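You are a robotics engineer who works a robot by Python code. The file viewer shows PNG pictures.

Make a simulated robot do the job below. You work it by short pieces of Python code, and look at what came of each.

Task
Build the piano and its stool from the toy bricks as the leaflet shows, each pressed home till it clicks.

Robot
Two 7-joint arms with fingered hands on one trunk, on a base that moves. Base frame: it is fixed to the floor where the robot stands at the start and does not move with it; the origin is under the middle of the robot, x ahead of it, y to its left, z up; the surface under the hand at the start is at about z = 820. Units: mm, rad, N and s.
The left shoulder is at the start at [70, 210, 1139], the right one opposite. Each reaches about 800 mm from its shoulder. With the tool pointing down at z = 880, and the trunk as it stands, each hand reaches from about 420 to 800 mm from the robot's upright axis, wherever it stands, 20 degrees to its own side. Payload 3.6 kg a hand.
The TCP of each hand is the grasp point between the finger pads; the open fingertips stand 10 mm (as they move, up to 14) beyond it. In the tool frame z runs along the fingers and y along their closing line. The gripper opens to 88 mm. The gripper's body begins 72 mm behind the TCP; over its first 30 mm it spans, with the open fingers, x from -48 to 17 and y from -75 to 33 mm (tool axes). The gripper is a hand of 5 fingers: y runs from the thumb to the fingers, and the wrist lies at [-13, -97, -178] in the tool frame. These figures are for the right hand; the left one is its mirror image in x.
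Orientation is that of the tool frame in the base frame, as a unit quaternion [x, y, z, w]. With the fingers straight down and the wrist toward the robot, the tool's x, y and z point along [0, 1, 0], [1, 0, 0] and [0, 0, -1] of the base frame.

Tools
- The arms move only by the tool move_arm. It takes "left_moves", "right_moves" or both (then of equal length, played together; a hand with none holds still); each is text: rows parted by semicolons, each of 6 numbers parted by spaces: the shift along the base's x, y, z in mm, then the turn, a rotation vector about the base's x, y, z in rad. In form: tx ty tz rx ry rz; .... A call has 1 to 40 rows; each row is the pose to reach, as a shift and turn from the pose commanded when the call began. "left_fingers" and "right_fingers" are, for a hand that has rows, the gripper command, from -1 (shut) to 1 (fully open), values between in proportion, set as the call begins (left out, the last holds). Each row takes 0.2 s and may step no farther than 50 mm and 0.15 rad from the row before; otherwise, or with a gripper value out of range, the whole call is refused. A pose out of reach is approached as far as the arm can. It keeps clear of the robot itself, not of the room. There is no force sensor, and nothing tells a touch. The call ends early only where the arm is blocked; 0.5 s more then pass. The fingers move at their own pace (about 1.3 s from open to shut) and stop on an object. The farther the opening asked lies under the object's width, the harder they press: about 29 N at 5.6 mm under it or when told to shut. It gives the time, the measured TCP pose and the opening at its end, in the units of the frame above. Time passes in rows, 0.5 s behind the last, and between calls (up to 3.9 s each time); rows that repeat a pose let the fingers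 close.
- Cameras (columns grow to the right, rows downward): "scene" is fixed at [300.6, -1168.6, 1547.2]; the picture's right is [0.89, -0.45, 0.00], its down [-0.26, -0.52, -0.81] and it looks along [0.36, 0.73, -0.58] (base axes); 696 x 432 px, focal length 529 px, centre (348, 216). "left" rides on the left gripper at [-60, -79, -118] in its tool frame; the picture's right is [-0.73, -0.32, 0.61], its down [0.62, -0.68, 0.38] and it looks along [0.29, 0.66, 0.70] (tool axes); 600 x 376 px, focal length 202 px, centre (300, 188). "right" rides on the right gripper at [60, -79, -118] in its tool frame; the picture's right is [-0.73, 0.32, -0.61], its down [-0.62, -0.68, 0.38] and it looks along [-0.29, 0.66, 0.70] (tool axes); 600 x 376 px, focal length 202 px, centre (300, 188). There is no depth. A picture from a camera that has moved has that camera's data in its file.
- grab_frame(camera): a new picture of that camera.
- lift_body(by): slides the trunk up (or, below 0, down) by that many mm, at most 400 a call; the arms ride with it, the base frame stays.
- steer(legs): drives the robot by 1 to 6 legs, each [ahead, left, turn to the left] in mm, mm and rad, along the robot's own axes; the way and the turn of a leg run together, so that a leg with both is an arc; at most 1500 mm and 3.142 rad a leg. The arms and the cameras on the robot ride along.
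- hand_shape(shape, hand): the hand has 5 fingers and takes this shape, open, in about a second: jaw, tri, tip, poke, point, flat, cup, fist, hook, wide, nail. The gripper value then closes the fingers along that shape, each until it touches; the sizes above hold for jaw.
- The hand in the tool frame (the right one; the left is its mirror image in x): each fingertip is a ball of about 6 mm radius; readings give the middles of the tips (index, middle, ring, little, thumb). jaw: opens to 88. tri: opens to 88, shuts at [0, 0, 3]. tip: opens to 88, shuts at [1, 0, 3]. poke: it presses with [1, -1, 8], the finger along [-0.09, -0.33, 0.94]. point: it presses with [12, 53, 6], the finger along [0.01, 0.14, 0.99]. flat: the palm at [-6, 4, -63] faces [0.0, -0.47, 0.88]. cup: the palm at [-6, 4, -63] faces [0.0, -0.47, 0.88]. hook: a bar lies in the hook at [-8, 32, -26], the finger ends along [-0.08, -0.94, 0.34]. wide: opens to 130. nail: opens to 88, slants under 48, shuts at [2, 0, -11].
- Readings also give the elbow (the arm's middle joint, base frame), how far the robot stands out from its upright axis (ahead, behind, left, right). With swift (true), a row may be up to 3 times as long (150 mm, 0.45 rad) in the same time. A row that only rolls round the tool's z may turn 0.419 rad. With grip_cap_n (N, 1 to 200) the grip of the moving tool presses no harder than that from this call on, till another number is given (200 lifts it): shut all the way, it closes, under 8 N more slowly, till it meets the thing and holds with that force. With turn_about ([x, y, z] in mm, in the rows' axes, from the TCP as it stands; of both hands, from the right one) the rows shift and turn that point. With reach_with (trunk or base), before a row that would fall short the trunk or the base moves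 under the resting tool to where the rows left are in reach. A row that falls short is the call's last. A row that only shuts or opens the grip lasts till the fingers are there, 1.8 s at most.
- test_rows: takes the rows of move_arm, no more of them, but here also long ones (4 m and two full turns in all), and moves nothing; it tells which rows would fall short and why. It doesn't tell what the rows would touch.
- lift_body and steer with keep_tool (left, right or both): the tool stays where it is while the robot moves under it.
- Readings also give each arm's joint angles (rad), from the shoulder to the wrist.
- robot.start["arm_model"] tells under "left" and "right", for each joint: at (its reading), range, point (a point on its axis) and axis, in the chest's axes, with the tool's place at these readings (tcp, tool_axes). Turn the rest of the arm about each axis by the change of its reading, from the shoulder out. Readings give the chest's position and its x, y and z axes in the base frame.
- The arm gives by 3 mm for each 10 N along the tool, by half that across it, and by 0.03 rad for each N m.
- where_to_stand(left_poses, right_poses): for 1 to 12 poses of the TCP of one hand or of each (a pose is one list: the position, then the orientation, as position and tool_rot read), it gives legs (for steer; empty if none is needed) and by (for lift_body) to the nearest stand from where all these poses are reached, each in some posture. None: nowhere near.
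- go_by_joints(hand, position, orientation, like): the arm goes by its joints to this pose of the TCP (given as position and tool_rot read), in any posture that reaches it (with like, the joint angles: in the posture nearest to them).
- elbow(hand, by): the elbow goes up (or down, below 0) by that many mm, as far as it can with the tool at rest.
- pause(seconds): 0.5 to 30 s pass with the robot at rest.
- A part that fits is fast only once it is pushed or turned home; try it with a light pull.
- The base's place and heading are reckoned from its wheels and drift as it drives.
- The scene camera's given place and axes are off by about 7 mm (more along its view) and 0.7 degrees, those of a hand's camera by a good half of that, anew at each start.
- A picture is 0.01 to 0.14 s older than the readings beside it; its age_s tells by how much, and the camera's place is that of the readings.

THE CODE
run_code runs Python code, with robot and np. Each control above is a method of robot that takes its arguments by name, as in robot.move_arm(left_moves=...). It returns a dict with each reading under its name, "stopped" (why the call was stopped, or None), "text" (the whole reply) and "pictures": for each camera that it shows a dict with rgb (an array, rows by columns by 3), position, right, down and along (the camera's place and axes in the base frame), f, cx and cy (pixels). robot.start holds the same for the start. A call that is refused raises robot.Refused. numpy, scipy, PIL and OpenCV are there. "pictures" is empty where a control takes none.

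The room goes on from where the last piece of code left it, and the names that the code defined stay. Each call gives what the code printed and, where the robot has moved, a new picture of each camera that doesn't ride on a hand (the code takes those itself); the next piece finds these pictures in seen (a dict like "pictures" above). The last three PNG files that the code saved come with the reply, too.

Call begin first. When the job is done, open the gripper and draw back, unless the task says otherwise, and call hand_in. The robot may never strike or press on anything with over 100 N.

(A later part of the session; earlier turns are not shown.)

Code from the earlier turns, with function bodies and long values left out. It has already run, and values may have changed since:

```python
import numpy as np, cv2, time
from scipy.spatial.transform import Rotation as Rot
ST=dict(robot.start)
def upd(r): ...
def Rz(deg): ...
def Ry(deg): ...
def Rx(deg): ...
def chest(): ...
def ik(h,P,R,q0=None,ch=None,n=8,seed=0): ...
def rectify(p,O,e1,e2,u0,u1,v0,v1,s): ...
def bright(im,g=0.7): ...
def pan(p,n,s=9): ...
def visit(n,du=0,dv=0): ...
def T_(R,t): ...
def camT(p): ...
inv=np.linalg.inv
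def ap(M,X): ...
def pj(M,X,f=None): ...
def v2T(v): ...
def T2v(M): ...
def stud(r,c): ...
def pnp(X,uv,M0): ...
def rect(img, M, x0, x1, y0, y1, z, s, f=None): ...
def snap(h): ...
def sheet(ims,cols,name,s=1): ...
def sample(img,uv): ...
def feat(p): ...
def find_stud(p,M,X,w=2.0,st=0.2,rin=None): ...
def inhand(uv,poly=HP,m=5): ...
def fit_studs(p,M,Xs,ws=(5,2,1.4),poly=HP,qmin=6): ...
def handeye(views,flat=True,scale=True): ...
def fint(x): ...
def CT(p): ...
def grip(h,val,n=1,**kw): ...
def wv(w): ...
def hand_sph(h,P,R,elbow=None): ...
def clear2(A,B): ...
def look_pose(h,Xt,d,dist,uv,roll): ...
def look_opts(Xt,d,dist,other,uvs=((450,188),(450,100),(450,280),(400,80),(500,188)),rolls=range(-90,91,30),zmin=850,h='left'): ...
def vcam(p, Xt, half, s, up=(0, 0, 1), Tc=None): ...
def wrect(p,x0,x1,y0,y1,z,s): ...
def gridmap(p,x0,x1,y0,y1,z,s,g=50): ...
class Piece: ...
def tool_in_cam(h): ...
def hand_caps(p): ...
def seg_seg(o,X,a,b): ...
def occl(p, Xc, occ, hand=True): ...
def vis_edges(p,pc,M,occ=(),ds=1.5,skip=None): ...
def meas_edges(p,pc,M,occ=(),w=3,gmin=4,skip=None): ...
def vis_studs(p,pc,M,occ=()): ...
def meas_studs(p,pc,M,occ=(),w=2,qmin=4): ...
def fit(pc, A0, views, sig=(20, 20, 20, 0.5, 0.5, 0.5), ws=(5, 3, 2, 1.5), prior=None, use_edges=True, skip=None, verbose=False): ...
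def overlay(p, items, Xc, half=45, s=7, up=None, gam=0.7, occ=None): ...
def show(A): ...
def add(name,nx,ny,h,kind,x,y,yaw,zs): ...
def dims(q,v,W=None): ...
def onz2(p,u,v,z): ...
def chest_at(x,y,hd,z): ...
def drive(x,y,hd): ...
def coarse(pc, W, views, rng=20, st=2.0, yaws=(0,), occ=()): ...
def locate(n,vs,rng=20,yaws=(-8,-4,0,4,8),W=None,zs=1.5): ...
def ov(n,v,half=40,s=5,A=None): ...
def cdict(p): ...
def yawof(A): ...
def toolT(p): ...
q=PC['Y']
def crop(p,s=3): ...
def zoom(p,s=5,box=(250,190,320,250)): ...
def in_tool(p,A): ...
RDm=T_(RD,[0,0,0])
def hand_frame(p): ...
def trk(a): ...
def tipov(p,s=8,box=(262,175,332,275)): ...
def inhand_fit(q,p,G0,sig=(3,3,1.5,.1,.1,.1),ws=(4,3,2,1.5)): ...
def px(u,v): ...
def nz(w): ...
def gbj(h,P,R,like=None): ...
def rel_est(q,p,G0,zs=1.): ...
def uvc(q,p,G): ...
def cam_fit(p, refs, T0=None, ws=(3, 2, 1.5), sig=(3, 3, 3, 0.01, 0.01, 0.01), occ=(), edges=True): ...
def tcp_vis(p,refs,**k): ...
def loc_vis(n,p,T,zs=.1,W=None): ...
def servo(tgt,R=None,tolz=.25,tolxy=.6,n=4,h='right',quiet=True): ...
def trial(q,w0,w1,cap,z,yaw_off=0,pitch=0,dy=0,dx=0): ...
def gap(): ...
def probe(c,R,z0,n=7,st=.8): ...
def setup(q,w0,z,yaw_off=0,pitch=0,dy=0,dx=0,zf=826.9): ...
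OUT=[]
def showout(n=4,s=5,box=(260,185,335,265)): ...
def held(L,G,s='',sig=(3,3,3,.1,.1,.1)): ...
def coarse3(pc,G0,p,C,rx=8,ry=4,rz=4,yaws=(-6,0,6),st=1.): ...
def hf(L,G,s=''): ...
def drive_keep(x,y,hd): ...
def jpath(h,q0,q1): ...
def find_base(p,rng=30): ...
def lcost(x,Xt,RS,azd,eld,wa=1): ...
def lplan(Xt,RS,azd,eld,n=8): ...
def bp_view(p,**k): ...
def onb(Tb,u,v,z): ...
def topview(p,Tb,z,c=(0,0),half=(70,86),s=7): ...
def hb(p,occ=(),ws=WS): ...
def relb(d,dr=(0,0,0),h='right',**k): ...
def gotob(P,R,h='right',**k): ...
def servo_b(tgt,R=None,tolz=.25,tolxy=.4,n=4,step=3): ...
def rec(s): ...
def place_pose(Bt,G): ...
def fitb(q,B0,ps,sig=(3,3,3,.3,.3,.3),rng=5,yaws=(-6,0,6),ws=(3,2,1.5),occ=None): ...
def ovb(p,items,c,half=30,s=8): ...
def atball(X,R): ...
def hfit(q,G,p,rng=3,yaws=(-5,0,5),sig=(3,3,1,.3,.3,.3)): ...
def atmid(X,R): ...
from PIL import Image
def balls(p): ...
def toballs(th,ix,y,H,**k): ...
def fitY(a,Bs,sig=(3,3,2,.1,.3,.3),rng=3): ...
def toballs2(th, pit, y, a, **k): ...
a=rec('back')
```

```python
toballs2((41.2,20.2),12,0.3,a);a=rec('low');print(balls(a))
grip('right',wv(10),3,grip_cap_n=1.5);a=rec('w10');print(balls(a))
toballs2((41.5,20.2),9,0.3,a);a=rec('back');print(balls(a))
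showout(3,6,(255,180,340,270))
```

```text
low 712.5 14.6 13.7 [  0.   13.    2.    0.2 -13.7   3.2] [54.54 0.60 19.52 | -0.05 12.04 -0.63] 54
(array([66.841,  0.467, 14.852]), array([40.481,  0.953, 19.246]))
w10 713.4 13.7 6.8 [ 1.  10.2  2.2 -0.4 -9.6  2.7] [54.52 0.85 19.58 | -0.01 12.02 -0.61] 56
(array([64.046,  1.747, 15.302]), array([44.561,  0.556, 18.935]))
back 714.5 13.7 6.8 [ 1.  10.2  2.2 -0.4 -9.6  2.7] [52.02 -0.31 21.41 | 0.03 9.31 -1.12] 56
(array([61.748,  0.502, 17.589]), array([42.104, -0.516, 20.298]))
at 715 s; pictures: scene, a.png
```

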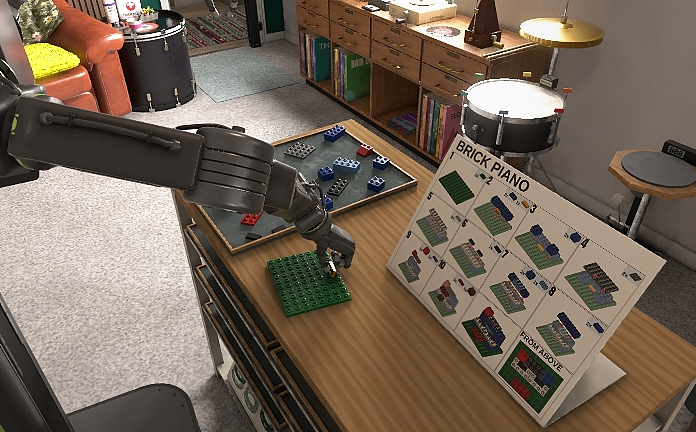

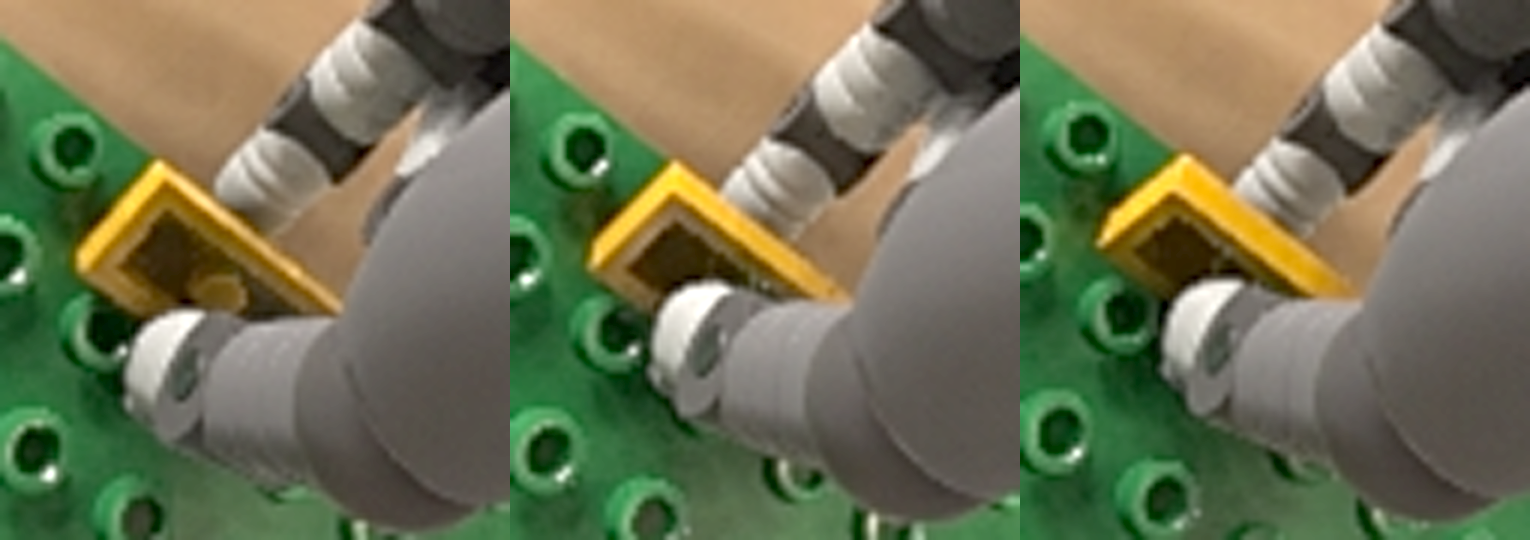

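```python
relb([-2.3,0,0],step=1.5,hold=1);a=rec('back');print(balls(a))
relb([-2.0,0,0.3],step=1.5,hold=1);a=rec('back');print(balls(a))
showout(3,6,(255,180,340,270))
import shutil;shutil.copy('a.png','b.png')
o=fitY(a,[T_(Ry(-t)*Rx(180),[x,0,z]) for t,x,z in ((60,47,17),(75,46,16),(90,45,14.5))],sig=(2,2,1,.05,.3,.1))
```

```text
back 715.5 13.7 6.8 [ 1.  10.2  2.2 -0.4 -9.6  2.7] [50.03 -0.68 22.26 | 0.02 9.27 -1.14] 57
(array([59.763,  0.129, 18.448]), array([40.117, -0.881, 21.144]))
back 716.3 13.7 6.8 [ 1.  10.2  2.2 -0.4 -9.6  2.7] [47.25 -0.81 22.63 | 0.07 9.25 -1.11] 59
(array([56.984,  0.002, 18.825]), array([37.337, -1.018, 21.512]))
[46.82 -1.81 17.59 | -171.05 -63.33 -12.68] n [ 0.9  -0.04 -0.44] 51 0.9 11.8
[48.09 -2.83 16.07 | -166.65 -69.51 -18.13] n [ 0.94 -0.06 -0.34] 50 0.88 12.4
[45.03 -1.70 14.47 | -177.76 -88.75 -9.98] n [ 0.99 -0.13 -0.02] 53 0.98 9.7
at 716 s; pictures: scene, b.png, a.png
```

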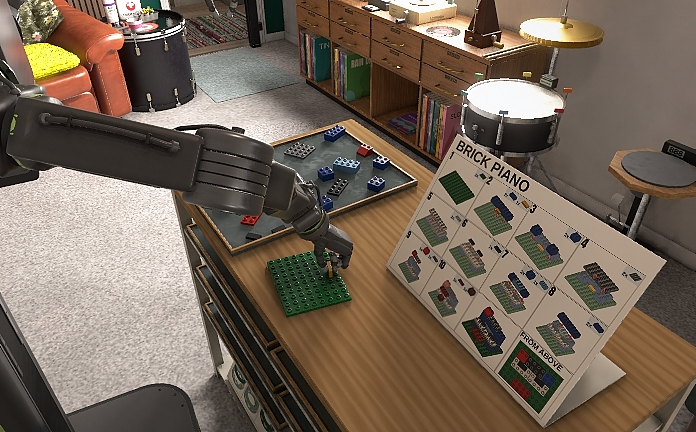

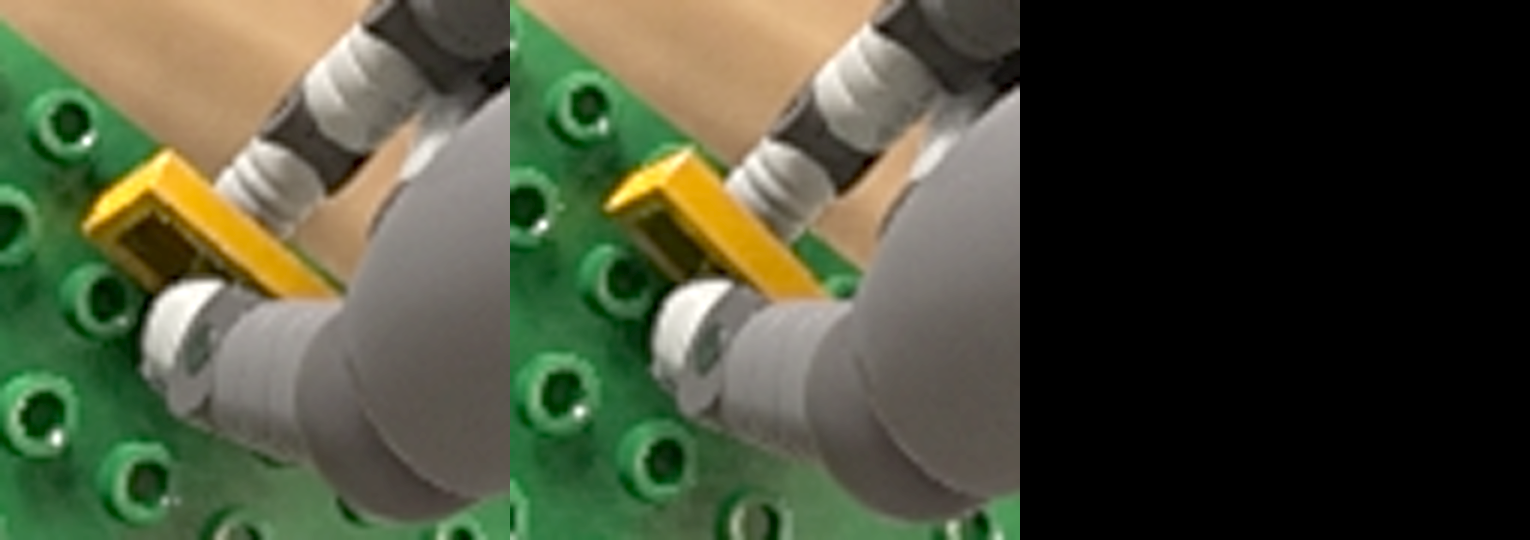

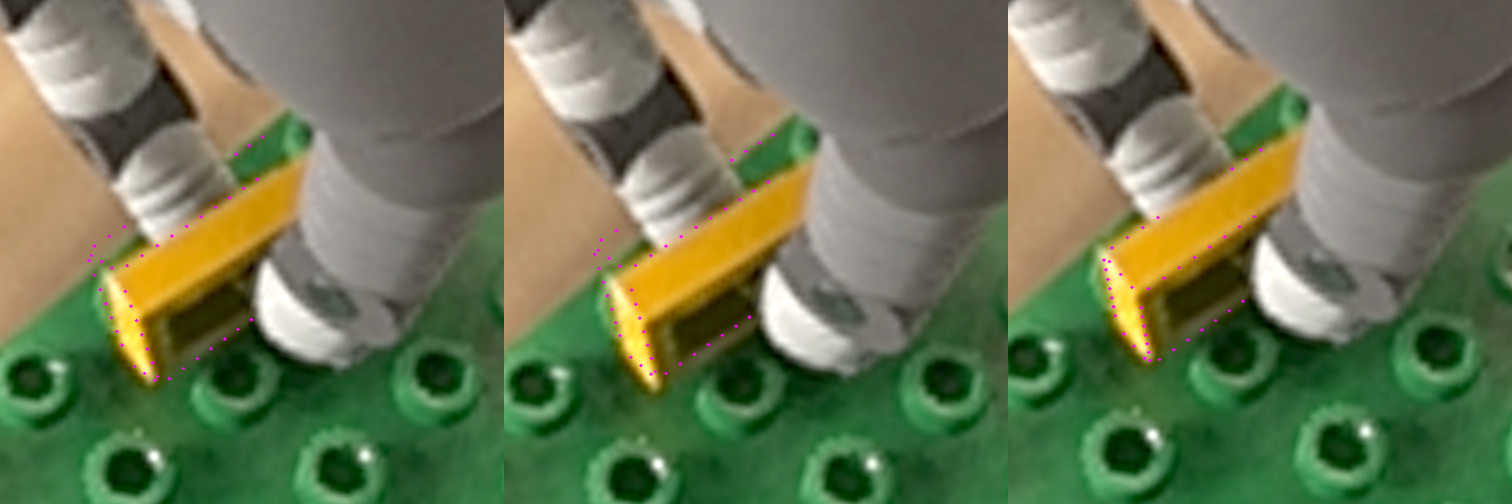

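```python
toballs2((38.3,18.4),3,0.0,a);a=rec('low');print(balls(a))
grip('right',-1,5,grip_cap_n=1.5);a=rec('shut');print(balls(a))
relb([0,0,3],step=1.0,hold=1);a=rec('up');print(balls(a))
showout(3,6,(255,180,340,270))
```

```text
low 717.7 13.7 6.8 [ 1.  10.2  2.2 -0.4 -9.6  2.7] [47.97 1.02 20.96 | 0.03 2.92 -1.15] 54
(array([58.061,  1.821, 18.24 ]), array([38.237,  0.82 , 18.749]))
shut 723.7 13.7 6.8 [ 1.  10.2  2.2 -0.4 -9.6  2.7] [47.94 0.96 20.85 | 0.06 2.90 -1.19] 54
(array([58.035,  1.756, 18.141]), array([38.21 ,  0.768, 18.641]))
up 726.1 0.2 3.3 [ 0.9  9.2  4.6  0.1 -7.1  2.5] [48.30 0.78 23.69 | 0.05 2.84 -1.19] 57
(array([57.276,  1.502, 18.639]), array([41.087,  1.036, 21.543]))
at 726 s; pictures: scene, a.png
```

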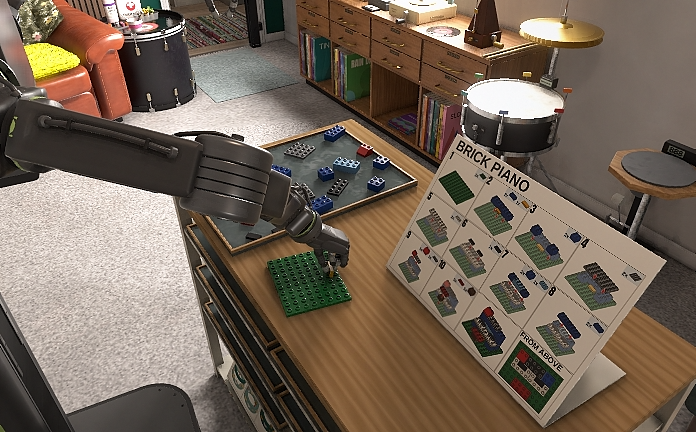

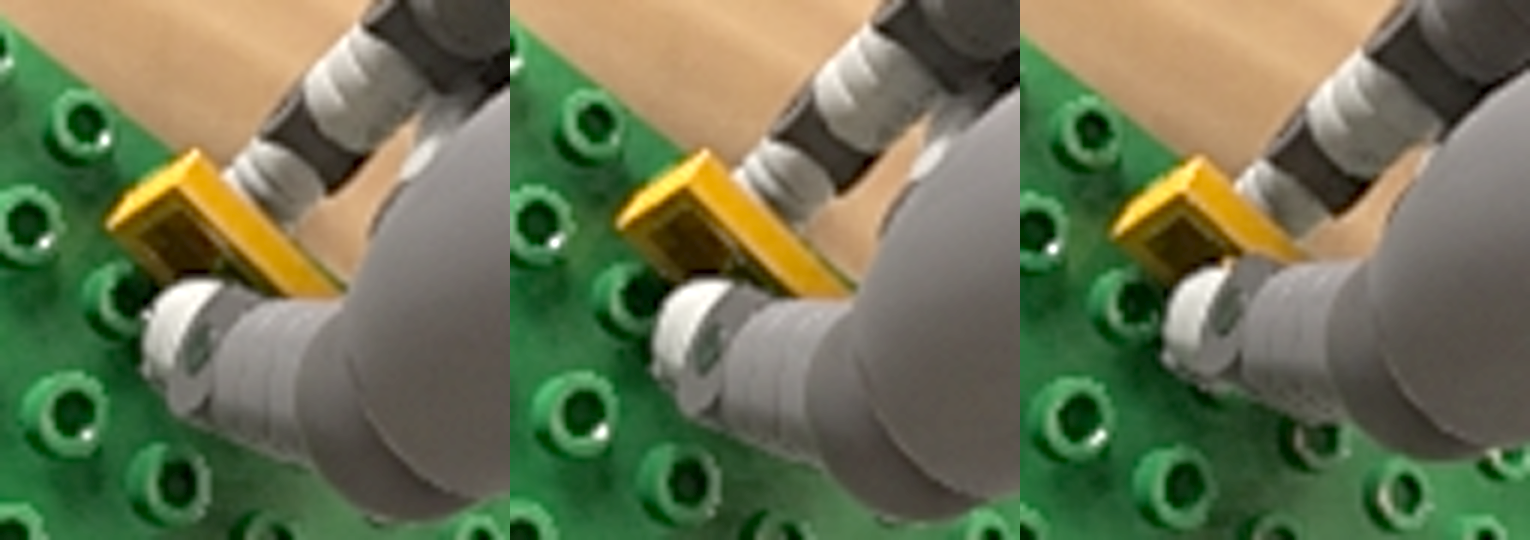

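```python
o=fitY(a,[T_(Ry(-t)*Rx(180),[x,0,z]) for t,x,z in ((60,48,17),(75,47,17),(90,46,16))],sig=(2,2,2,.05,.3,.2))
print(ST['text'] if 'text' in ST else ST)
```

```text
[48.84 -1.60 16.22 | 177.78 -47.24 -5.44] n [ 0.73 -0.11 -0.68] 37 0.62 21.3
[45.74 -1.21 17.01 | -178.87 -82.06 -5.36] n [ 0.99 -0.07 -0.14] 46 0.98 6.4
[46.16 -1.46 16.27 | -177.80 -81.92 -6.30] n [ 0.99 -0.07 -0.14] 45 0.98 6.9
clock: 726.1
left_position: [594.0, 15.8, 1225.8]
left_tool_rot: [0.703, 0.711, -0.002, 0.001]
left_grip_width: 13.7
left_shape: tri
left_fingertips: [[-8.6, 13.2, 4.0], [6.9, 13.2, 2.8], [20.3, -5.9, -46.4], [30.9, -7.4, -51.8], [0.0, -14.3, 3.2]]
left_joint angles: [2.342, 1.176, -2.082, 2.025, 1.429, -1.199, 0.878]
left_elbow: [269.2, 214.4, 1374.1]
right_position: [626.3, -441.7, 841.9]
right_tool_rot: [0.752, 0.659, -0.017, -0.019]
right_grip_width: 0.2
right_shape: tip
right_fingertips: [[0.9, 9.2, 4.6], [-7.9, -3.0, -39.7], [-21.8, -5.4, -47.2], [-29.9, -7.5, -52.6], [0.1, -7.1, 2.5]]
right_joint angles: [1.356, 0.599, -2.138, 1.588, 0.546, -0.859, 1.77]
right_elbow: [411.1, -633.5, 1215.1]
right joints allow a turn about the tool's z of: [1.745, -0.873]
trunk travel left (down, up): [-819.0, 121.0]
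robot x, y, heading: [86.5, -272.7, -0.01]
stands out: [579.0, 267.0, 557.0, 440.0]
chest position: [90.4, -266.3, 1284.9]
chest axes: [[1.0, -0.0047, -0.0027], [0.0047, 1.0, -0.0006], [0.0027, 0.0006, 1.0]]
at 726 s; pictures: a.png
```

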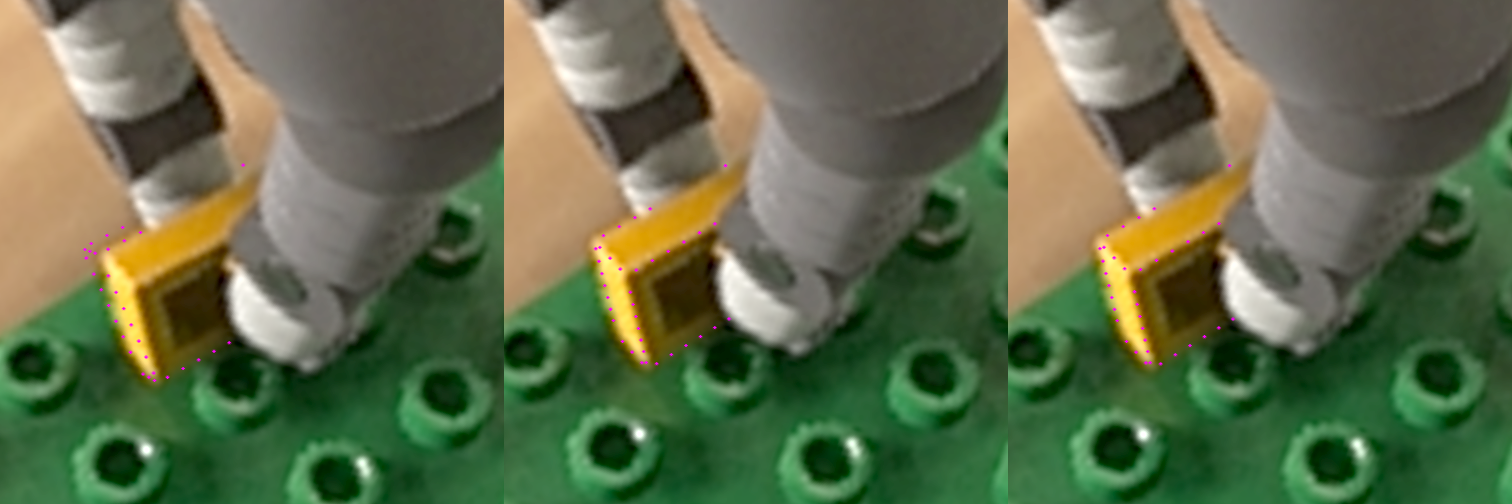

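```python
G0=inv(a['Hb'])@o[1]
relb([0,0,5],step=1.5,hold=0);a=rec('up');print(balls(a));OUT.clear()
o=fitY(a,[a['Hb']@G0,o[1]],sig=(2,2,2,.05,.3,.2))
print(show(G0),show(inv(a['Hb'])@o[0]))
```

```text
up 727.3 2.8 1.8 [ 0.7  7.7  4.3  0.1 -7.1  2.5] [48.19 0.96 28.05 | 0.04 2.84 -1.19] 57
(array([55.676,  1.511, 23.373]), array([40.974,  1.214, 25.904]))
[44.24 -1.30 21.93 | -175.82 -82.58 -6.79] n [ 0.99 -0.04 -0.13] 44 0.98 4.5
[46.28 -2.54 18.40 | -172.44 -81.15 -9.58] n [ 0.99 -0.03 -0.15] 40 0.97 4.7
[-2.19 -2.05 -6.79 | -177.14 -84.90 -5.88] [-3.59 -2.35 -6.31 | -172.88 -85.40 -8.53]
at 727 s; pictures: scene, a.png
```

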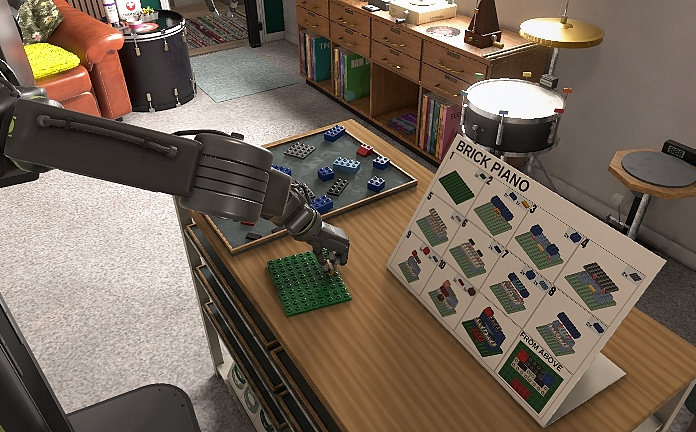

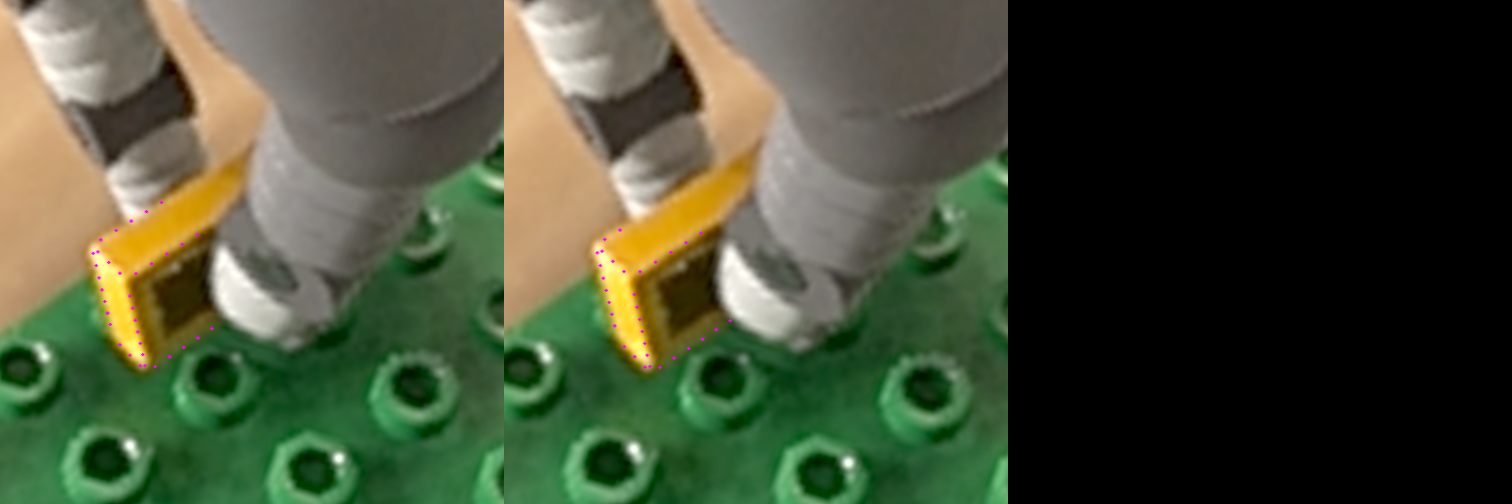

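```python
G=inv(a['Hb'])@o[0]
R=Rz(1)*Ry(-36)
print(gotob([10,2,34],R,test=True))
relb([0,0,5],step=2,hold=0)
gotob([12,2,35],R,step=8,astep=.08)
a=rec('pitched');print(balls(a));OUT.clear()
o=fitY(a,[a['Hb']@G],sig=(1.5,1.5,1.5,.1,.3,.2));print(show(inv(a['Hb'])@o[0]))
Image.fromarray(cv2.resize(a['rgb'],None,fx=2,fy=2,interpolation=cv2.INTER_CUBIC)).save('b.png')
```

```text
every row is in reach
right fingertips at the last pose, as now bent (base frame): [[599.0, -437.0, 855.0], [562.0, -442.0, 886.0], [556.0, -455.0, 890.0], [550.0, -465.0, 892.0], [585.0, -437.0, 847.0]]
pitched 730.6 3.1 1.8 [ 0.7  7.7  4.3  0.1 -7.1  2.5] [13.33 1.96 36.28 | 0.21 -35.70 1.09] 68
(array([22.072,  2.844, 37.287]), array([ 9.018,  1.988, 30.112]))
[15.02 -2.05 27.66 | 0.78 -57.65 167.80] n [ 0.83 -0.17  0.53] 39 0.77 14.9
[-3.72 -4.08 -7.93 | 108.70 -81.68 61.04]
at 731 s; pictures: scene, a.png, b.png
```

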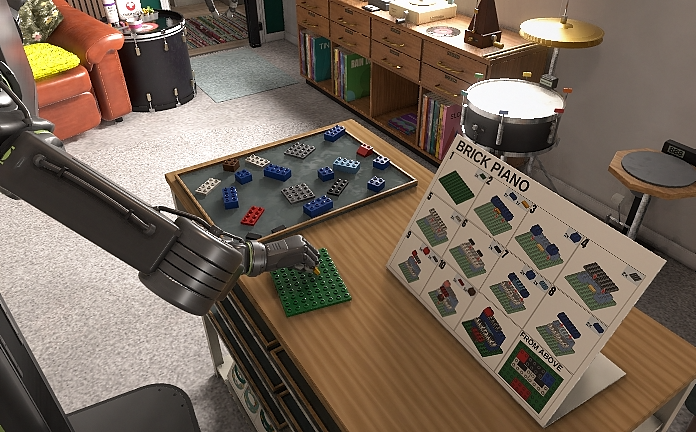

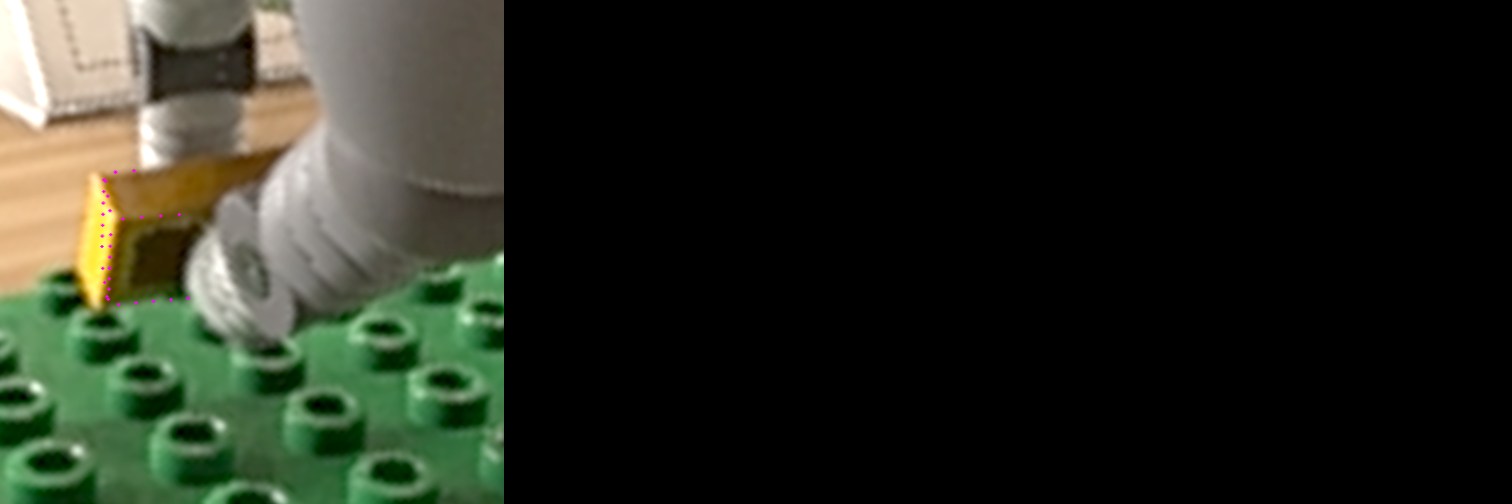

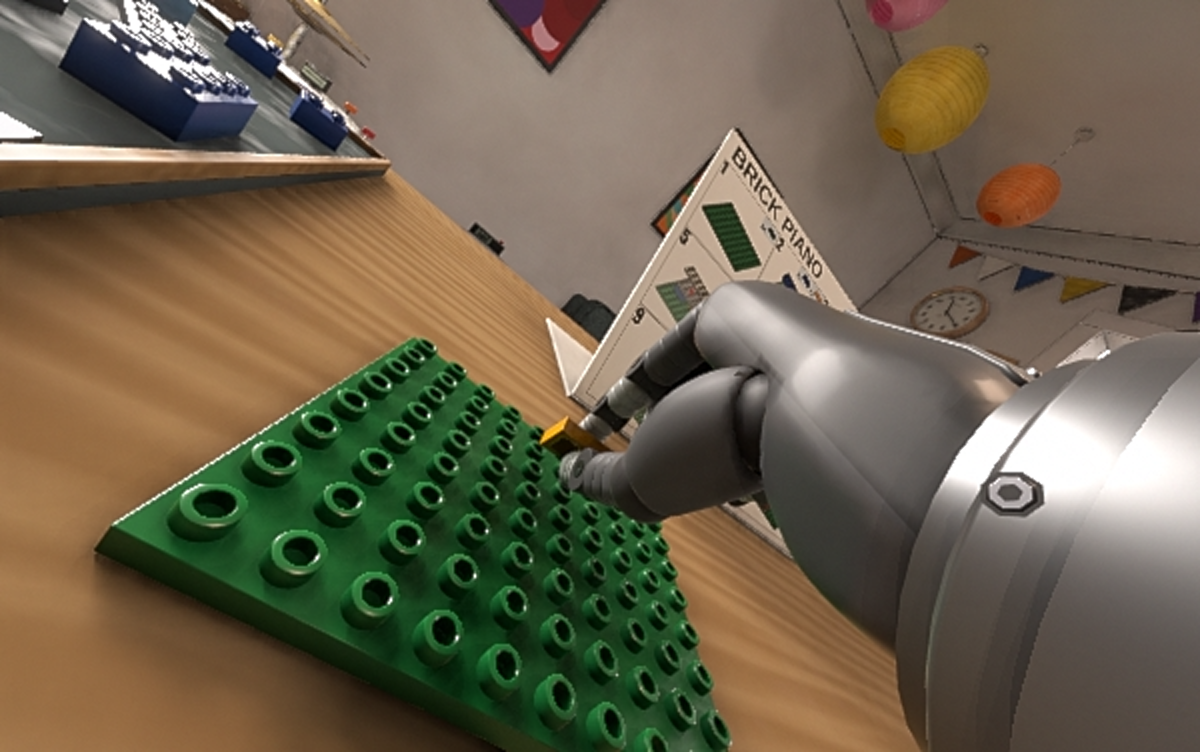

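```python
H=a['Hb']
relb(np.array([7.3,2.2,27.0])-H[:3,3],step=3,hold=1);a=rec('down');print(balls(a))
grip('right',wv(10),2,grip_cap_n=1.5);a=rec('open');print(balls(a))
showout(3,6,(255,180,340,270))
```

```text
down 731.7 3.1 1.8 [ 0.7  7.7  4.3  0.1 -7.1  2.5] [8.22 1.58 26.79 | 0.18 -35.79 1.17] 64
(array([16.968,  2.477, 27.811]), array([ 3.926,  1.605, 20.613]))
open 732.9 7.5 9.6 [  1.7  11.6   4.3  -0.4 -11.    2.9] [8.21 1.71 26.70 | 0.22 -35.82 1.14] 60
(array([20.088,  3.66 , 30.005]), array([ 0.993,  1.173, 17.909]))
at 733 s; pictures: scene, a.png
```

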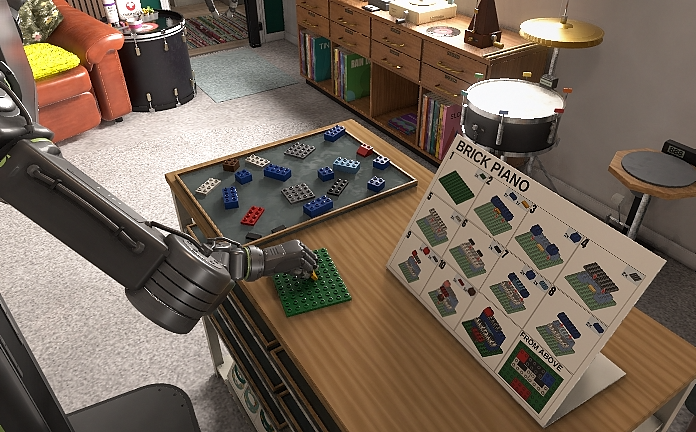

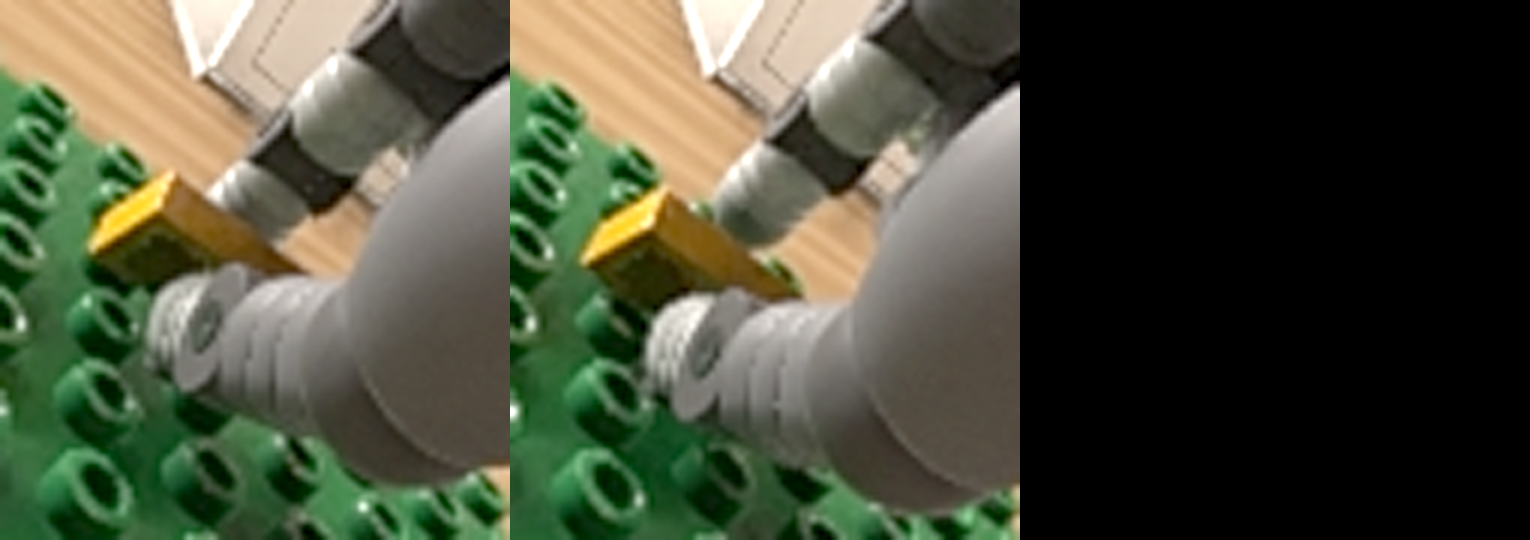

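```python
relb([-3,0,1.5],step=1.5,hold=1);a=rec('b1');print(balls(a))
relb([-4,0,0.5],step=1.5,hold=1);a=rec('b2');print(balls(a))
relb([-5,0,0.3],step=1.5,hold=1);a=rec('b3');print(balls(a))
showout(3,6,(255,180,340,270))
```

```text
b1 733.9 7.9 9.6 [  1.7  11.6   4.3  -0.4 -11.    2.9] [4.80 2.67 27.56 | 0.20 -35.78 1.15] 61
(array([16.686,  4.623, 30.862]), array([-2.417,  2.135, 18.779]))
b2 734.9 7.9 9.6 [  1.7  11.6   4.3  -0.4 -11.    2.9] [1.17 2.41 28.63 | 0.23 -35.79 1.10] 62
(array([13.057,  4.357, 31.927]), array([-6.045,  1.886, 19.838]))
b3 736.2 7.9 9.6 [  1.7  11.6   4.3  -0.4 -11.    2.9] [-2.68 2.27 28.77 | 0.27 -35.81 1.11] 62
(array([ 9.206,  4.219, 32.074]), array([-9.891,  1.741, 19.978]))
at 736 s; pictures: scene, a.png
```

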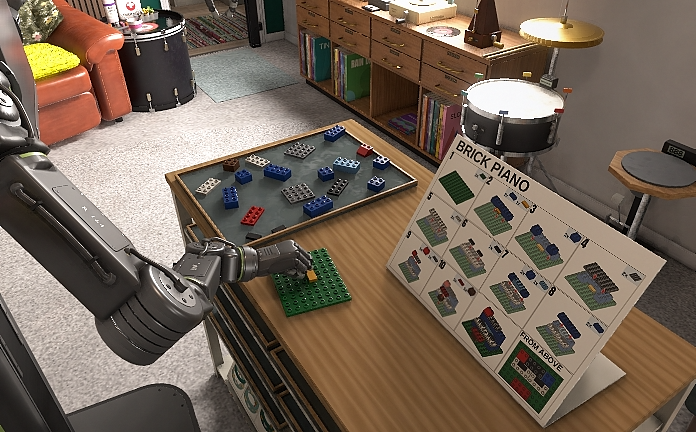

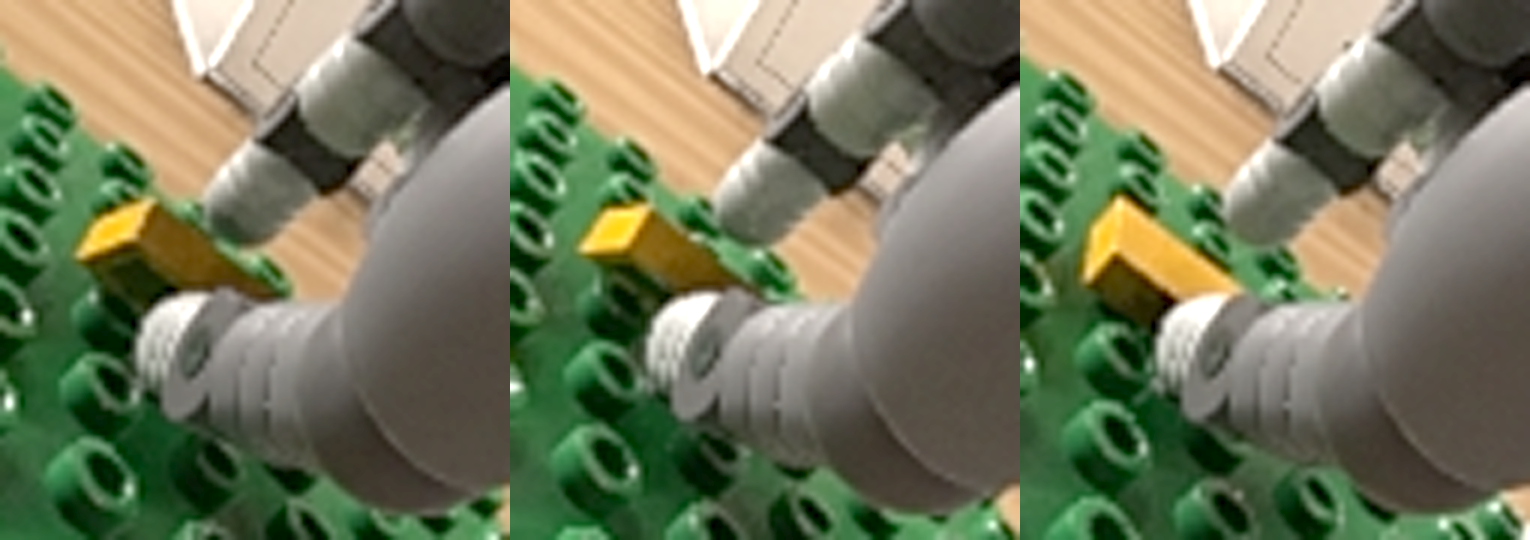

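```python
relb([-8,0,1],step=2,hold=0)
relb([0,0,25],step=8)
gotob([22,-12,48],Rz(0),step=15,astep=.12)
a=rec('look');OUT.clear()
o=fitY(a,[T_(Ry(t),[7,0,10.7]) for t in (0,15)],sig=(3,3,2,.2,.3,.2),rng=6)
Image.fromarray(cv2.resize(a['rgb'],None,fx=2,fy=2,interpolation=cv2.INTER_CUBIC)).save('b.png')
```

```text
look 740.9 7.9 9.6 [  1.7  11.6   4.3  -0.4 -11.    2.9] [23.66 -13.43 49.17 | -0.02 0.05 0.22] 67
[12.64 -0.54 11.85 | -17.00 -45.99 8.17] n [-0.72  0.19  0.66] 77 0.87 19.7
[7.78 -0.14 10.60 | -7.18 1.54 -2.47] n [0.03 0.12 0.99] 96 0.99 5.3
at 741 s; pictures: scene, a.png, b.png
```

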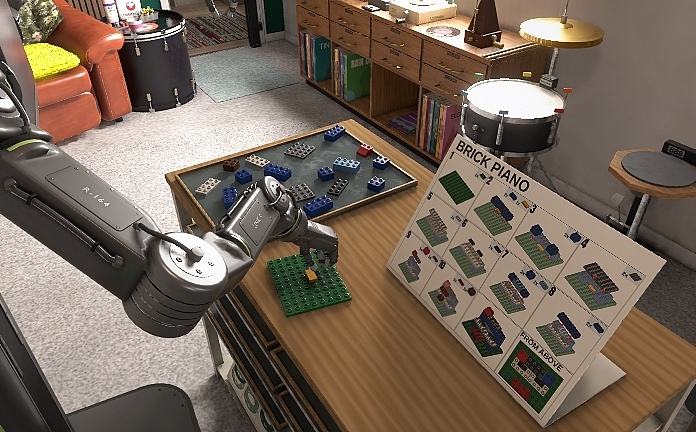

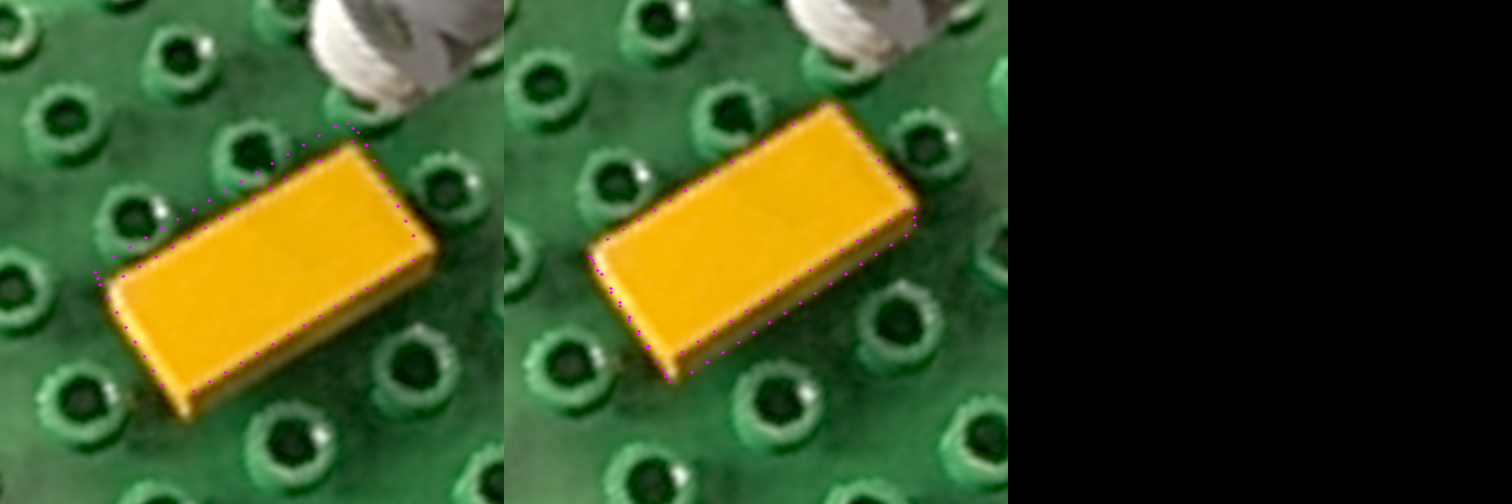

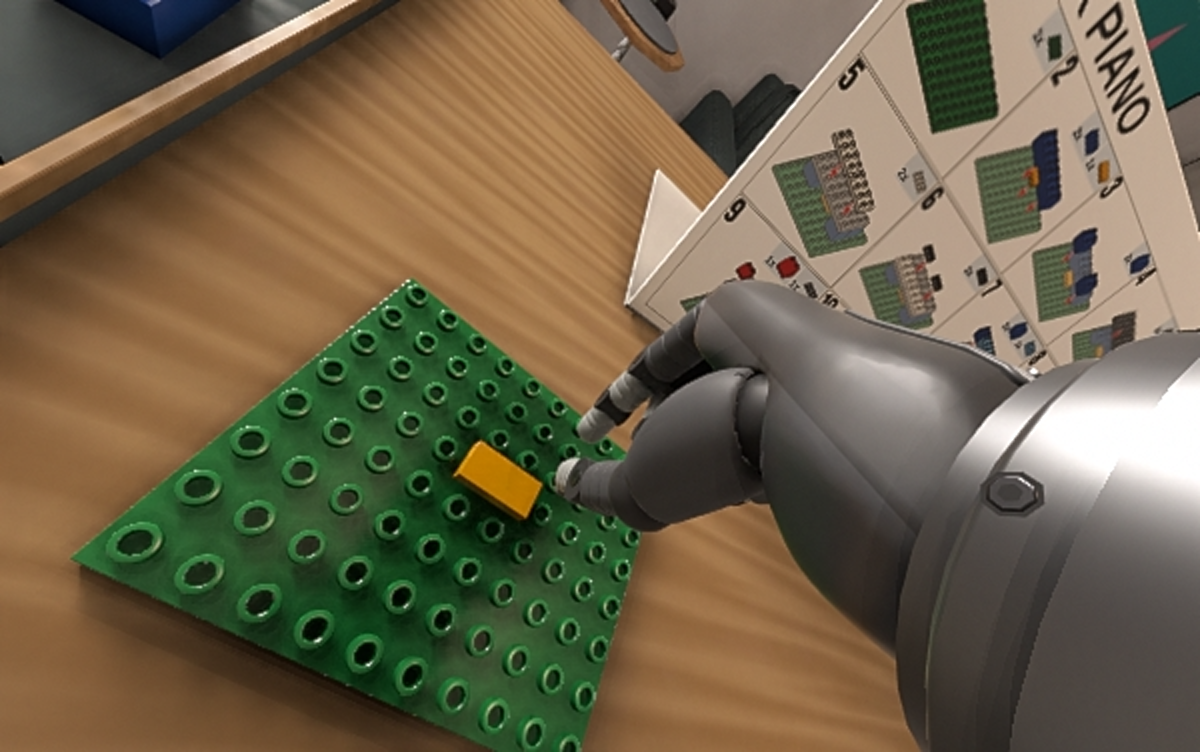

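```python
a1=a
gotob([22,22,45],Rz(80),step=15,astep=.14)
a2=rec('look2');OUT.clear()
B,inf=fitb(q,o[1],[a1,a2],sig=(3,3,3,.2,.2,.2),rng=0);print(show(B),inf)
sheet([ovb(x,[(q,B,(255,0,255))],B[:3,3],28,9) for x in (a1,a2)],2,'a.png')
```

```text
look2 743.5 7.9 9.6 [  1.7  11.6   4.3  -0.4 -11.    2.9] [22.80 24.37 42.33 | -0.21 -0.23 79.78] 63
[7.95 -0.08 10.27 | -2.26 1.48 -0.52] {'ne': 189, 'ns': 0, 'inl': 0.93, 'sd': array([0.111, 0.075, 0.2  , 0.72 , 0.632, 0.342]), 'cost': np.float64(16.927688416997213)}
at 744 s; pictures: scene, a.png
```

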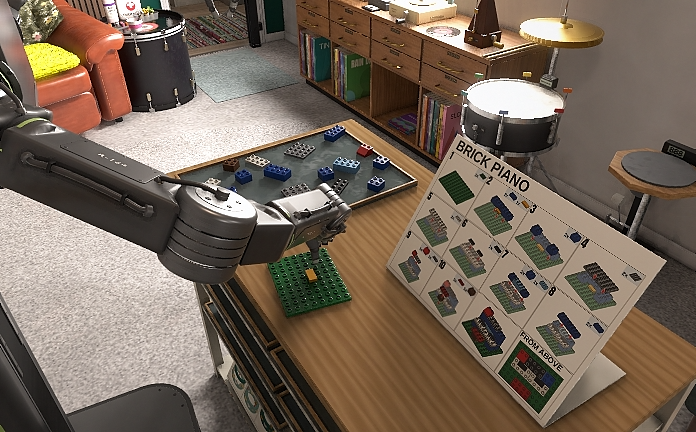

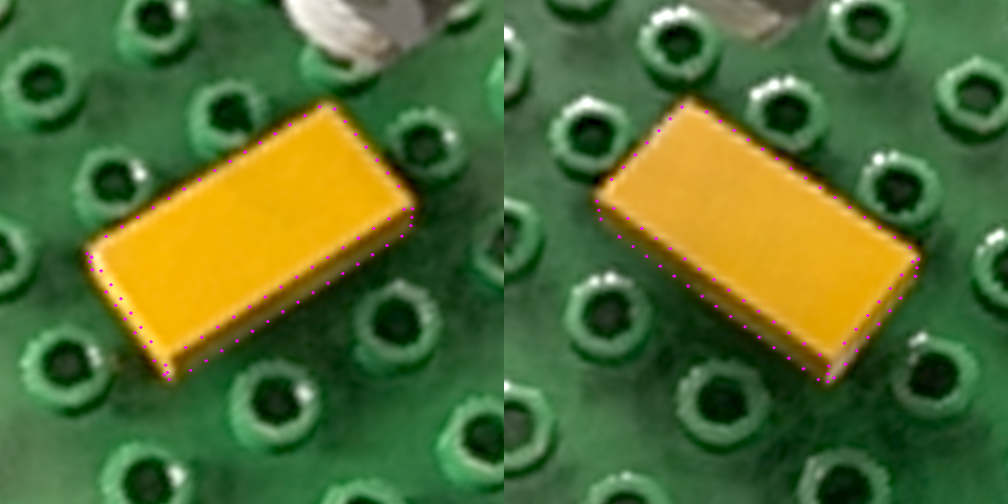

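```python
q.B=B
relb([0,0,25],step=15)
Rk=Ry(-18)
gotob([8,0,62],Rk,step=15,astep=.14)
upd(robot.hand_shape(shape='poke',hand='right'))
print(ST['right_fingertips'],ST['right_grip_width'])
a=rec('poke');print(balls(a)[0]);OUT.clear()
Image.fromarray(cv2.resize(a['rgb'],None,fx=2,fy=2,interpolation=cv2.INTER_CUBIC)).save('b.png')
```

```text
[[1.3, 3.5, 4.6], [-7.9, -1.4, -37.1], [-21.3, -6.0, -40.8], [-31.7, -7.0, -47.2], [10.0, 2.0, -31.5]] 0.2
poke 748.8 0.2 -11.5 [  1.3   3.5   4.6  10.    2.  -31.5] [9.28 -1.22 62.88 | -0.01 -17.69 0.32] 68
[14.006  0.11  59.556]
at 749 s; pictures: scene, b.png
```

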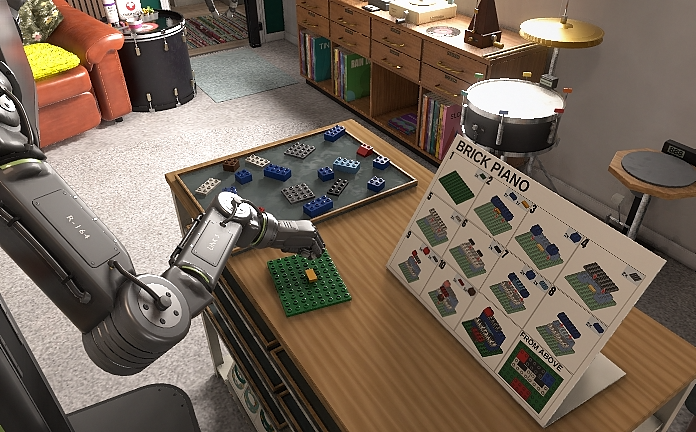

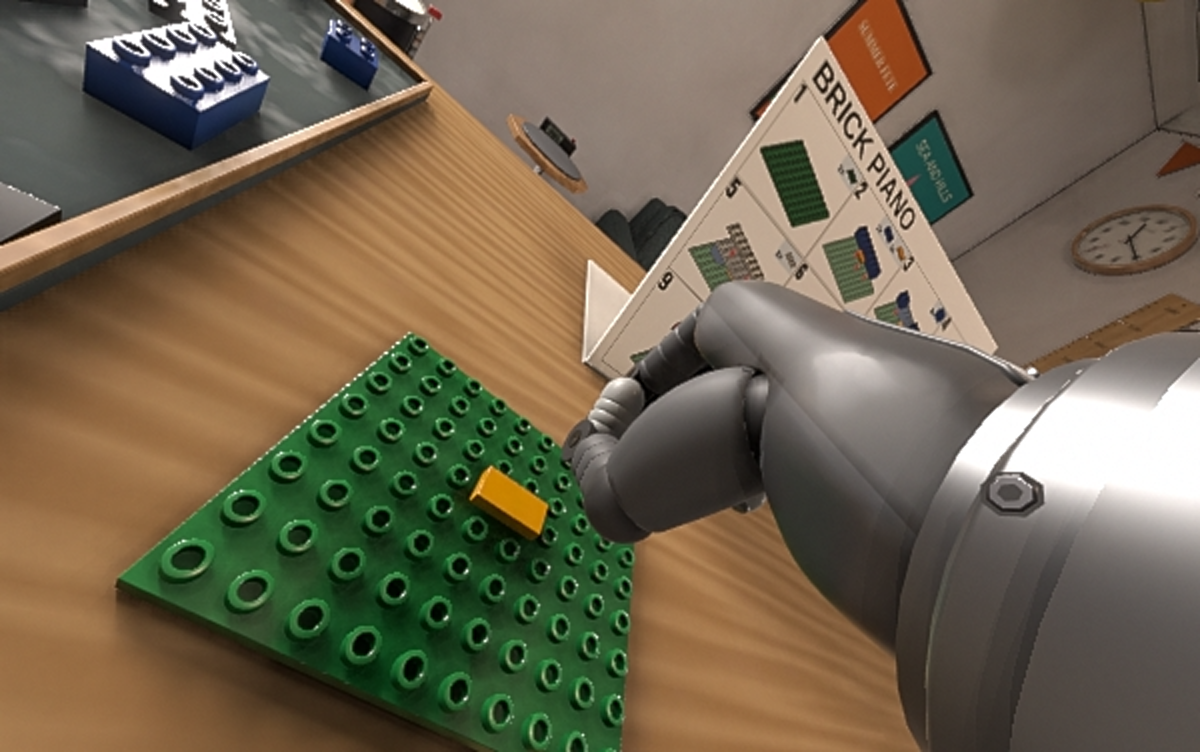

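```python
upd(robot.move_arm(right_moves='0 0 0 0 0 0;0 0 0 0 0 0',grip_cap_n=200))
a=rec('poke');OUT.clear()
def ixh(): t=np.array(ST['right_fingertips'])[0];return (RDm@np.r_[t,1])[:3]
print(ixh())
tg=np.array([8,0,27.])-Rk.apply(ixh())
a,H=servo_b(tg,Rk,step=10,n=3)
print(show(H),balls(a)[0])
for i in range(3):
    relb([0,0,-2.5],step=1.5,hold=0);a=rec('d%d'%i);print(balls(a)[0])
showout(3,6,(240,180,325,280))
```

```text
poke 749.4 0.2 -9.7 [  2.4   0.7   2.6   5.3  -2.6 -35.2] [9.36 -1.26 62.83 | -0.03 -17.68 0.31] 68
[ 0.7  2.4 -2.6]
[6.32 -2.23 29.10 | -0.17 -18.05 -0.15] [ 7.797  0.158 26.842]
d0 753.2 0.2 -9.0 [  2.4   0.7   2.6   4.6  -3.3 -35.3] [6.17 -2.68 26.70 | -0.26 -17.99 -0.10] 56
[ 7.642 -0.293 24.429]
d1 753.8 0.2 -9.0 [  2.4   0.7   2.6   4.6  -3.3 -35.3] [6.12 -3.09 24.75 | -0.28 -18.07 -0.13] 58
[ 7.601 -0.71  22.479]
d2 755.0 0.2 -7.5 [  1.5   2.2   3.    4.6  -3.3 -35.3] [6.15 -2.56 22.88 | -0.20 -18.18 -0.14] 56
[ 9.181 -1.082 20.711]
at 755 s; pictures: scene, a.png
```

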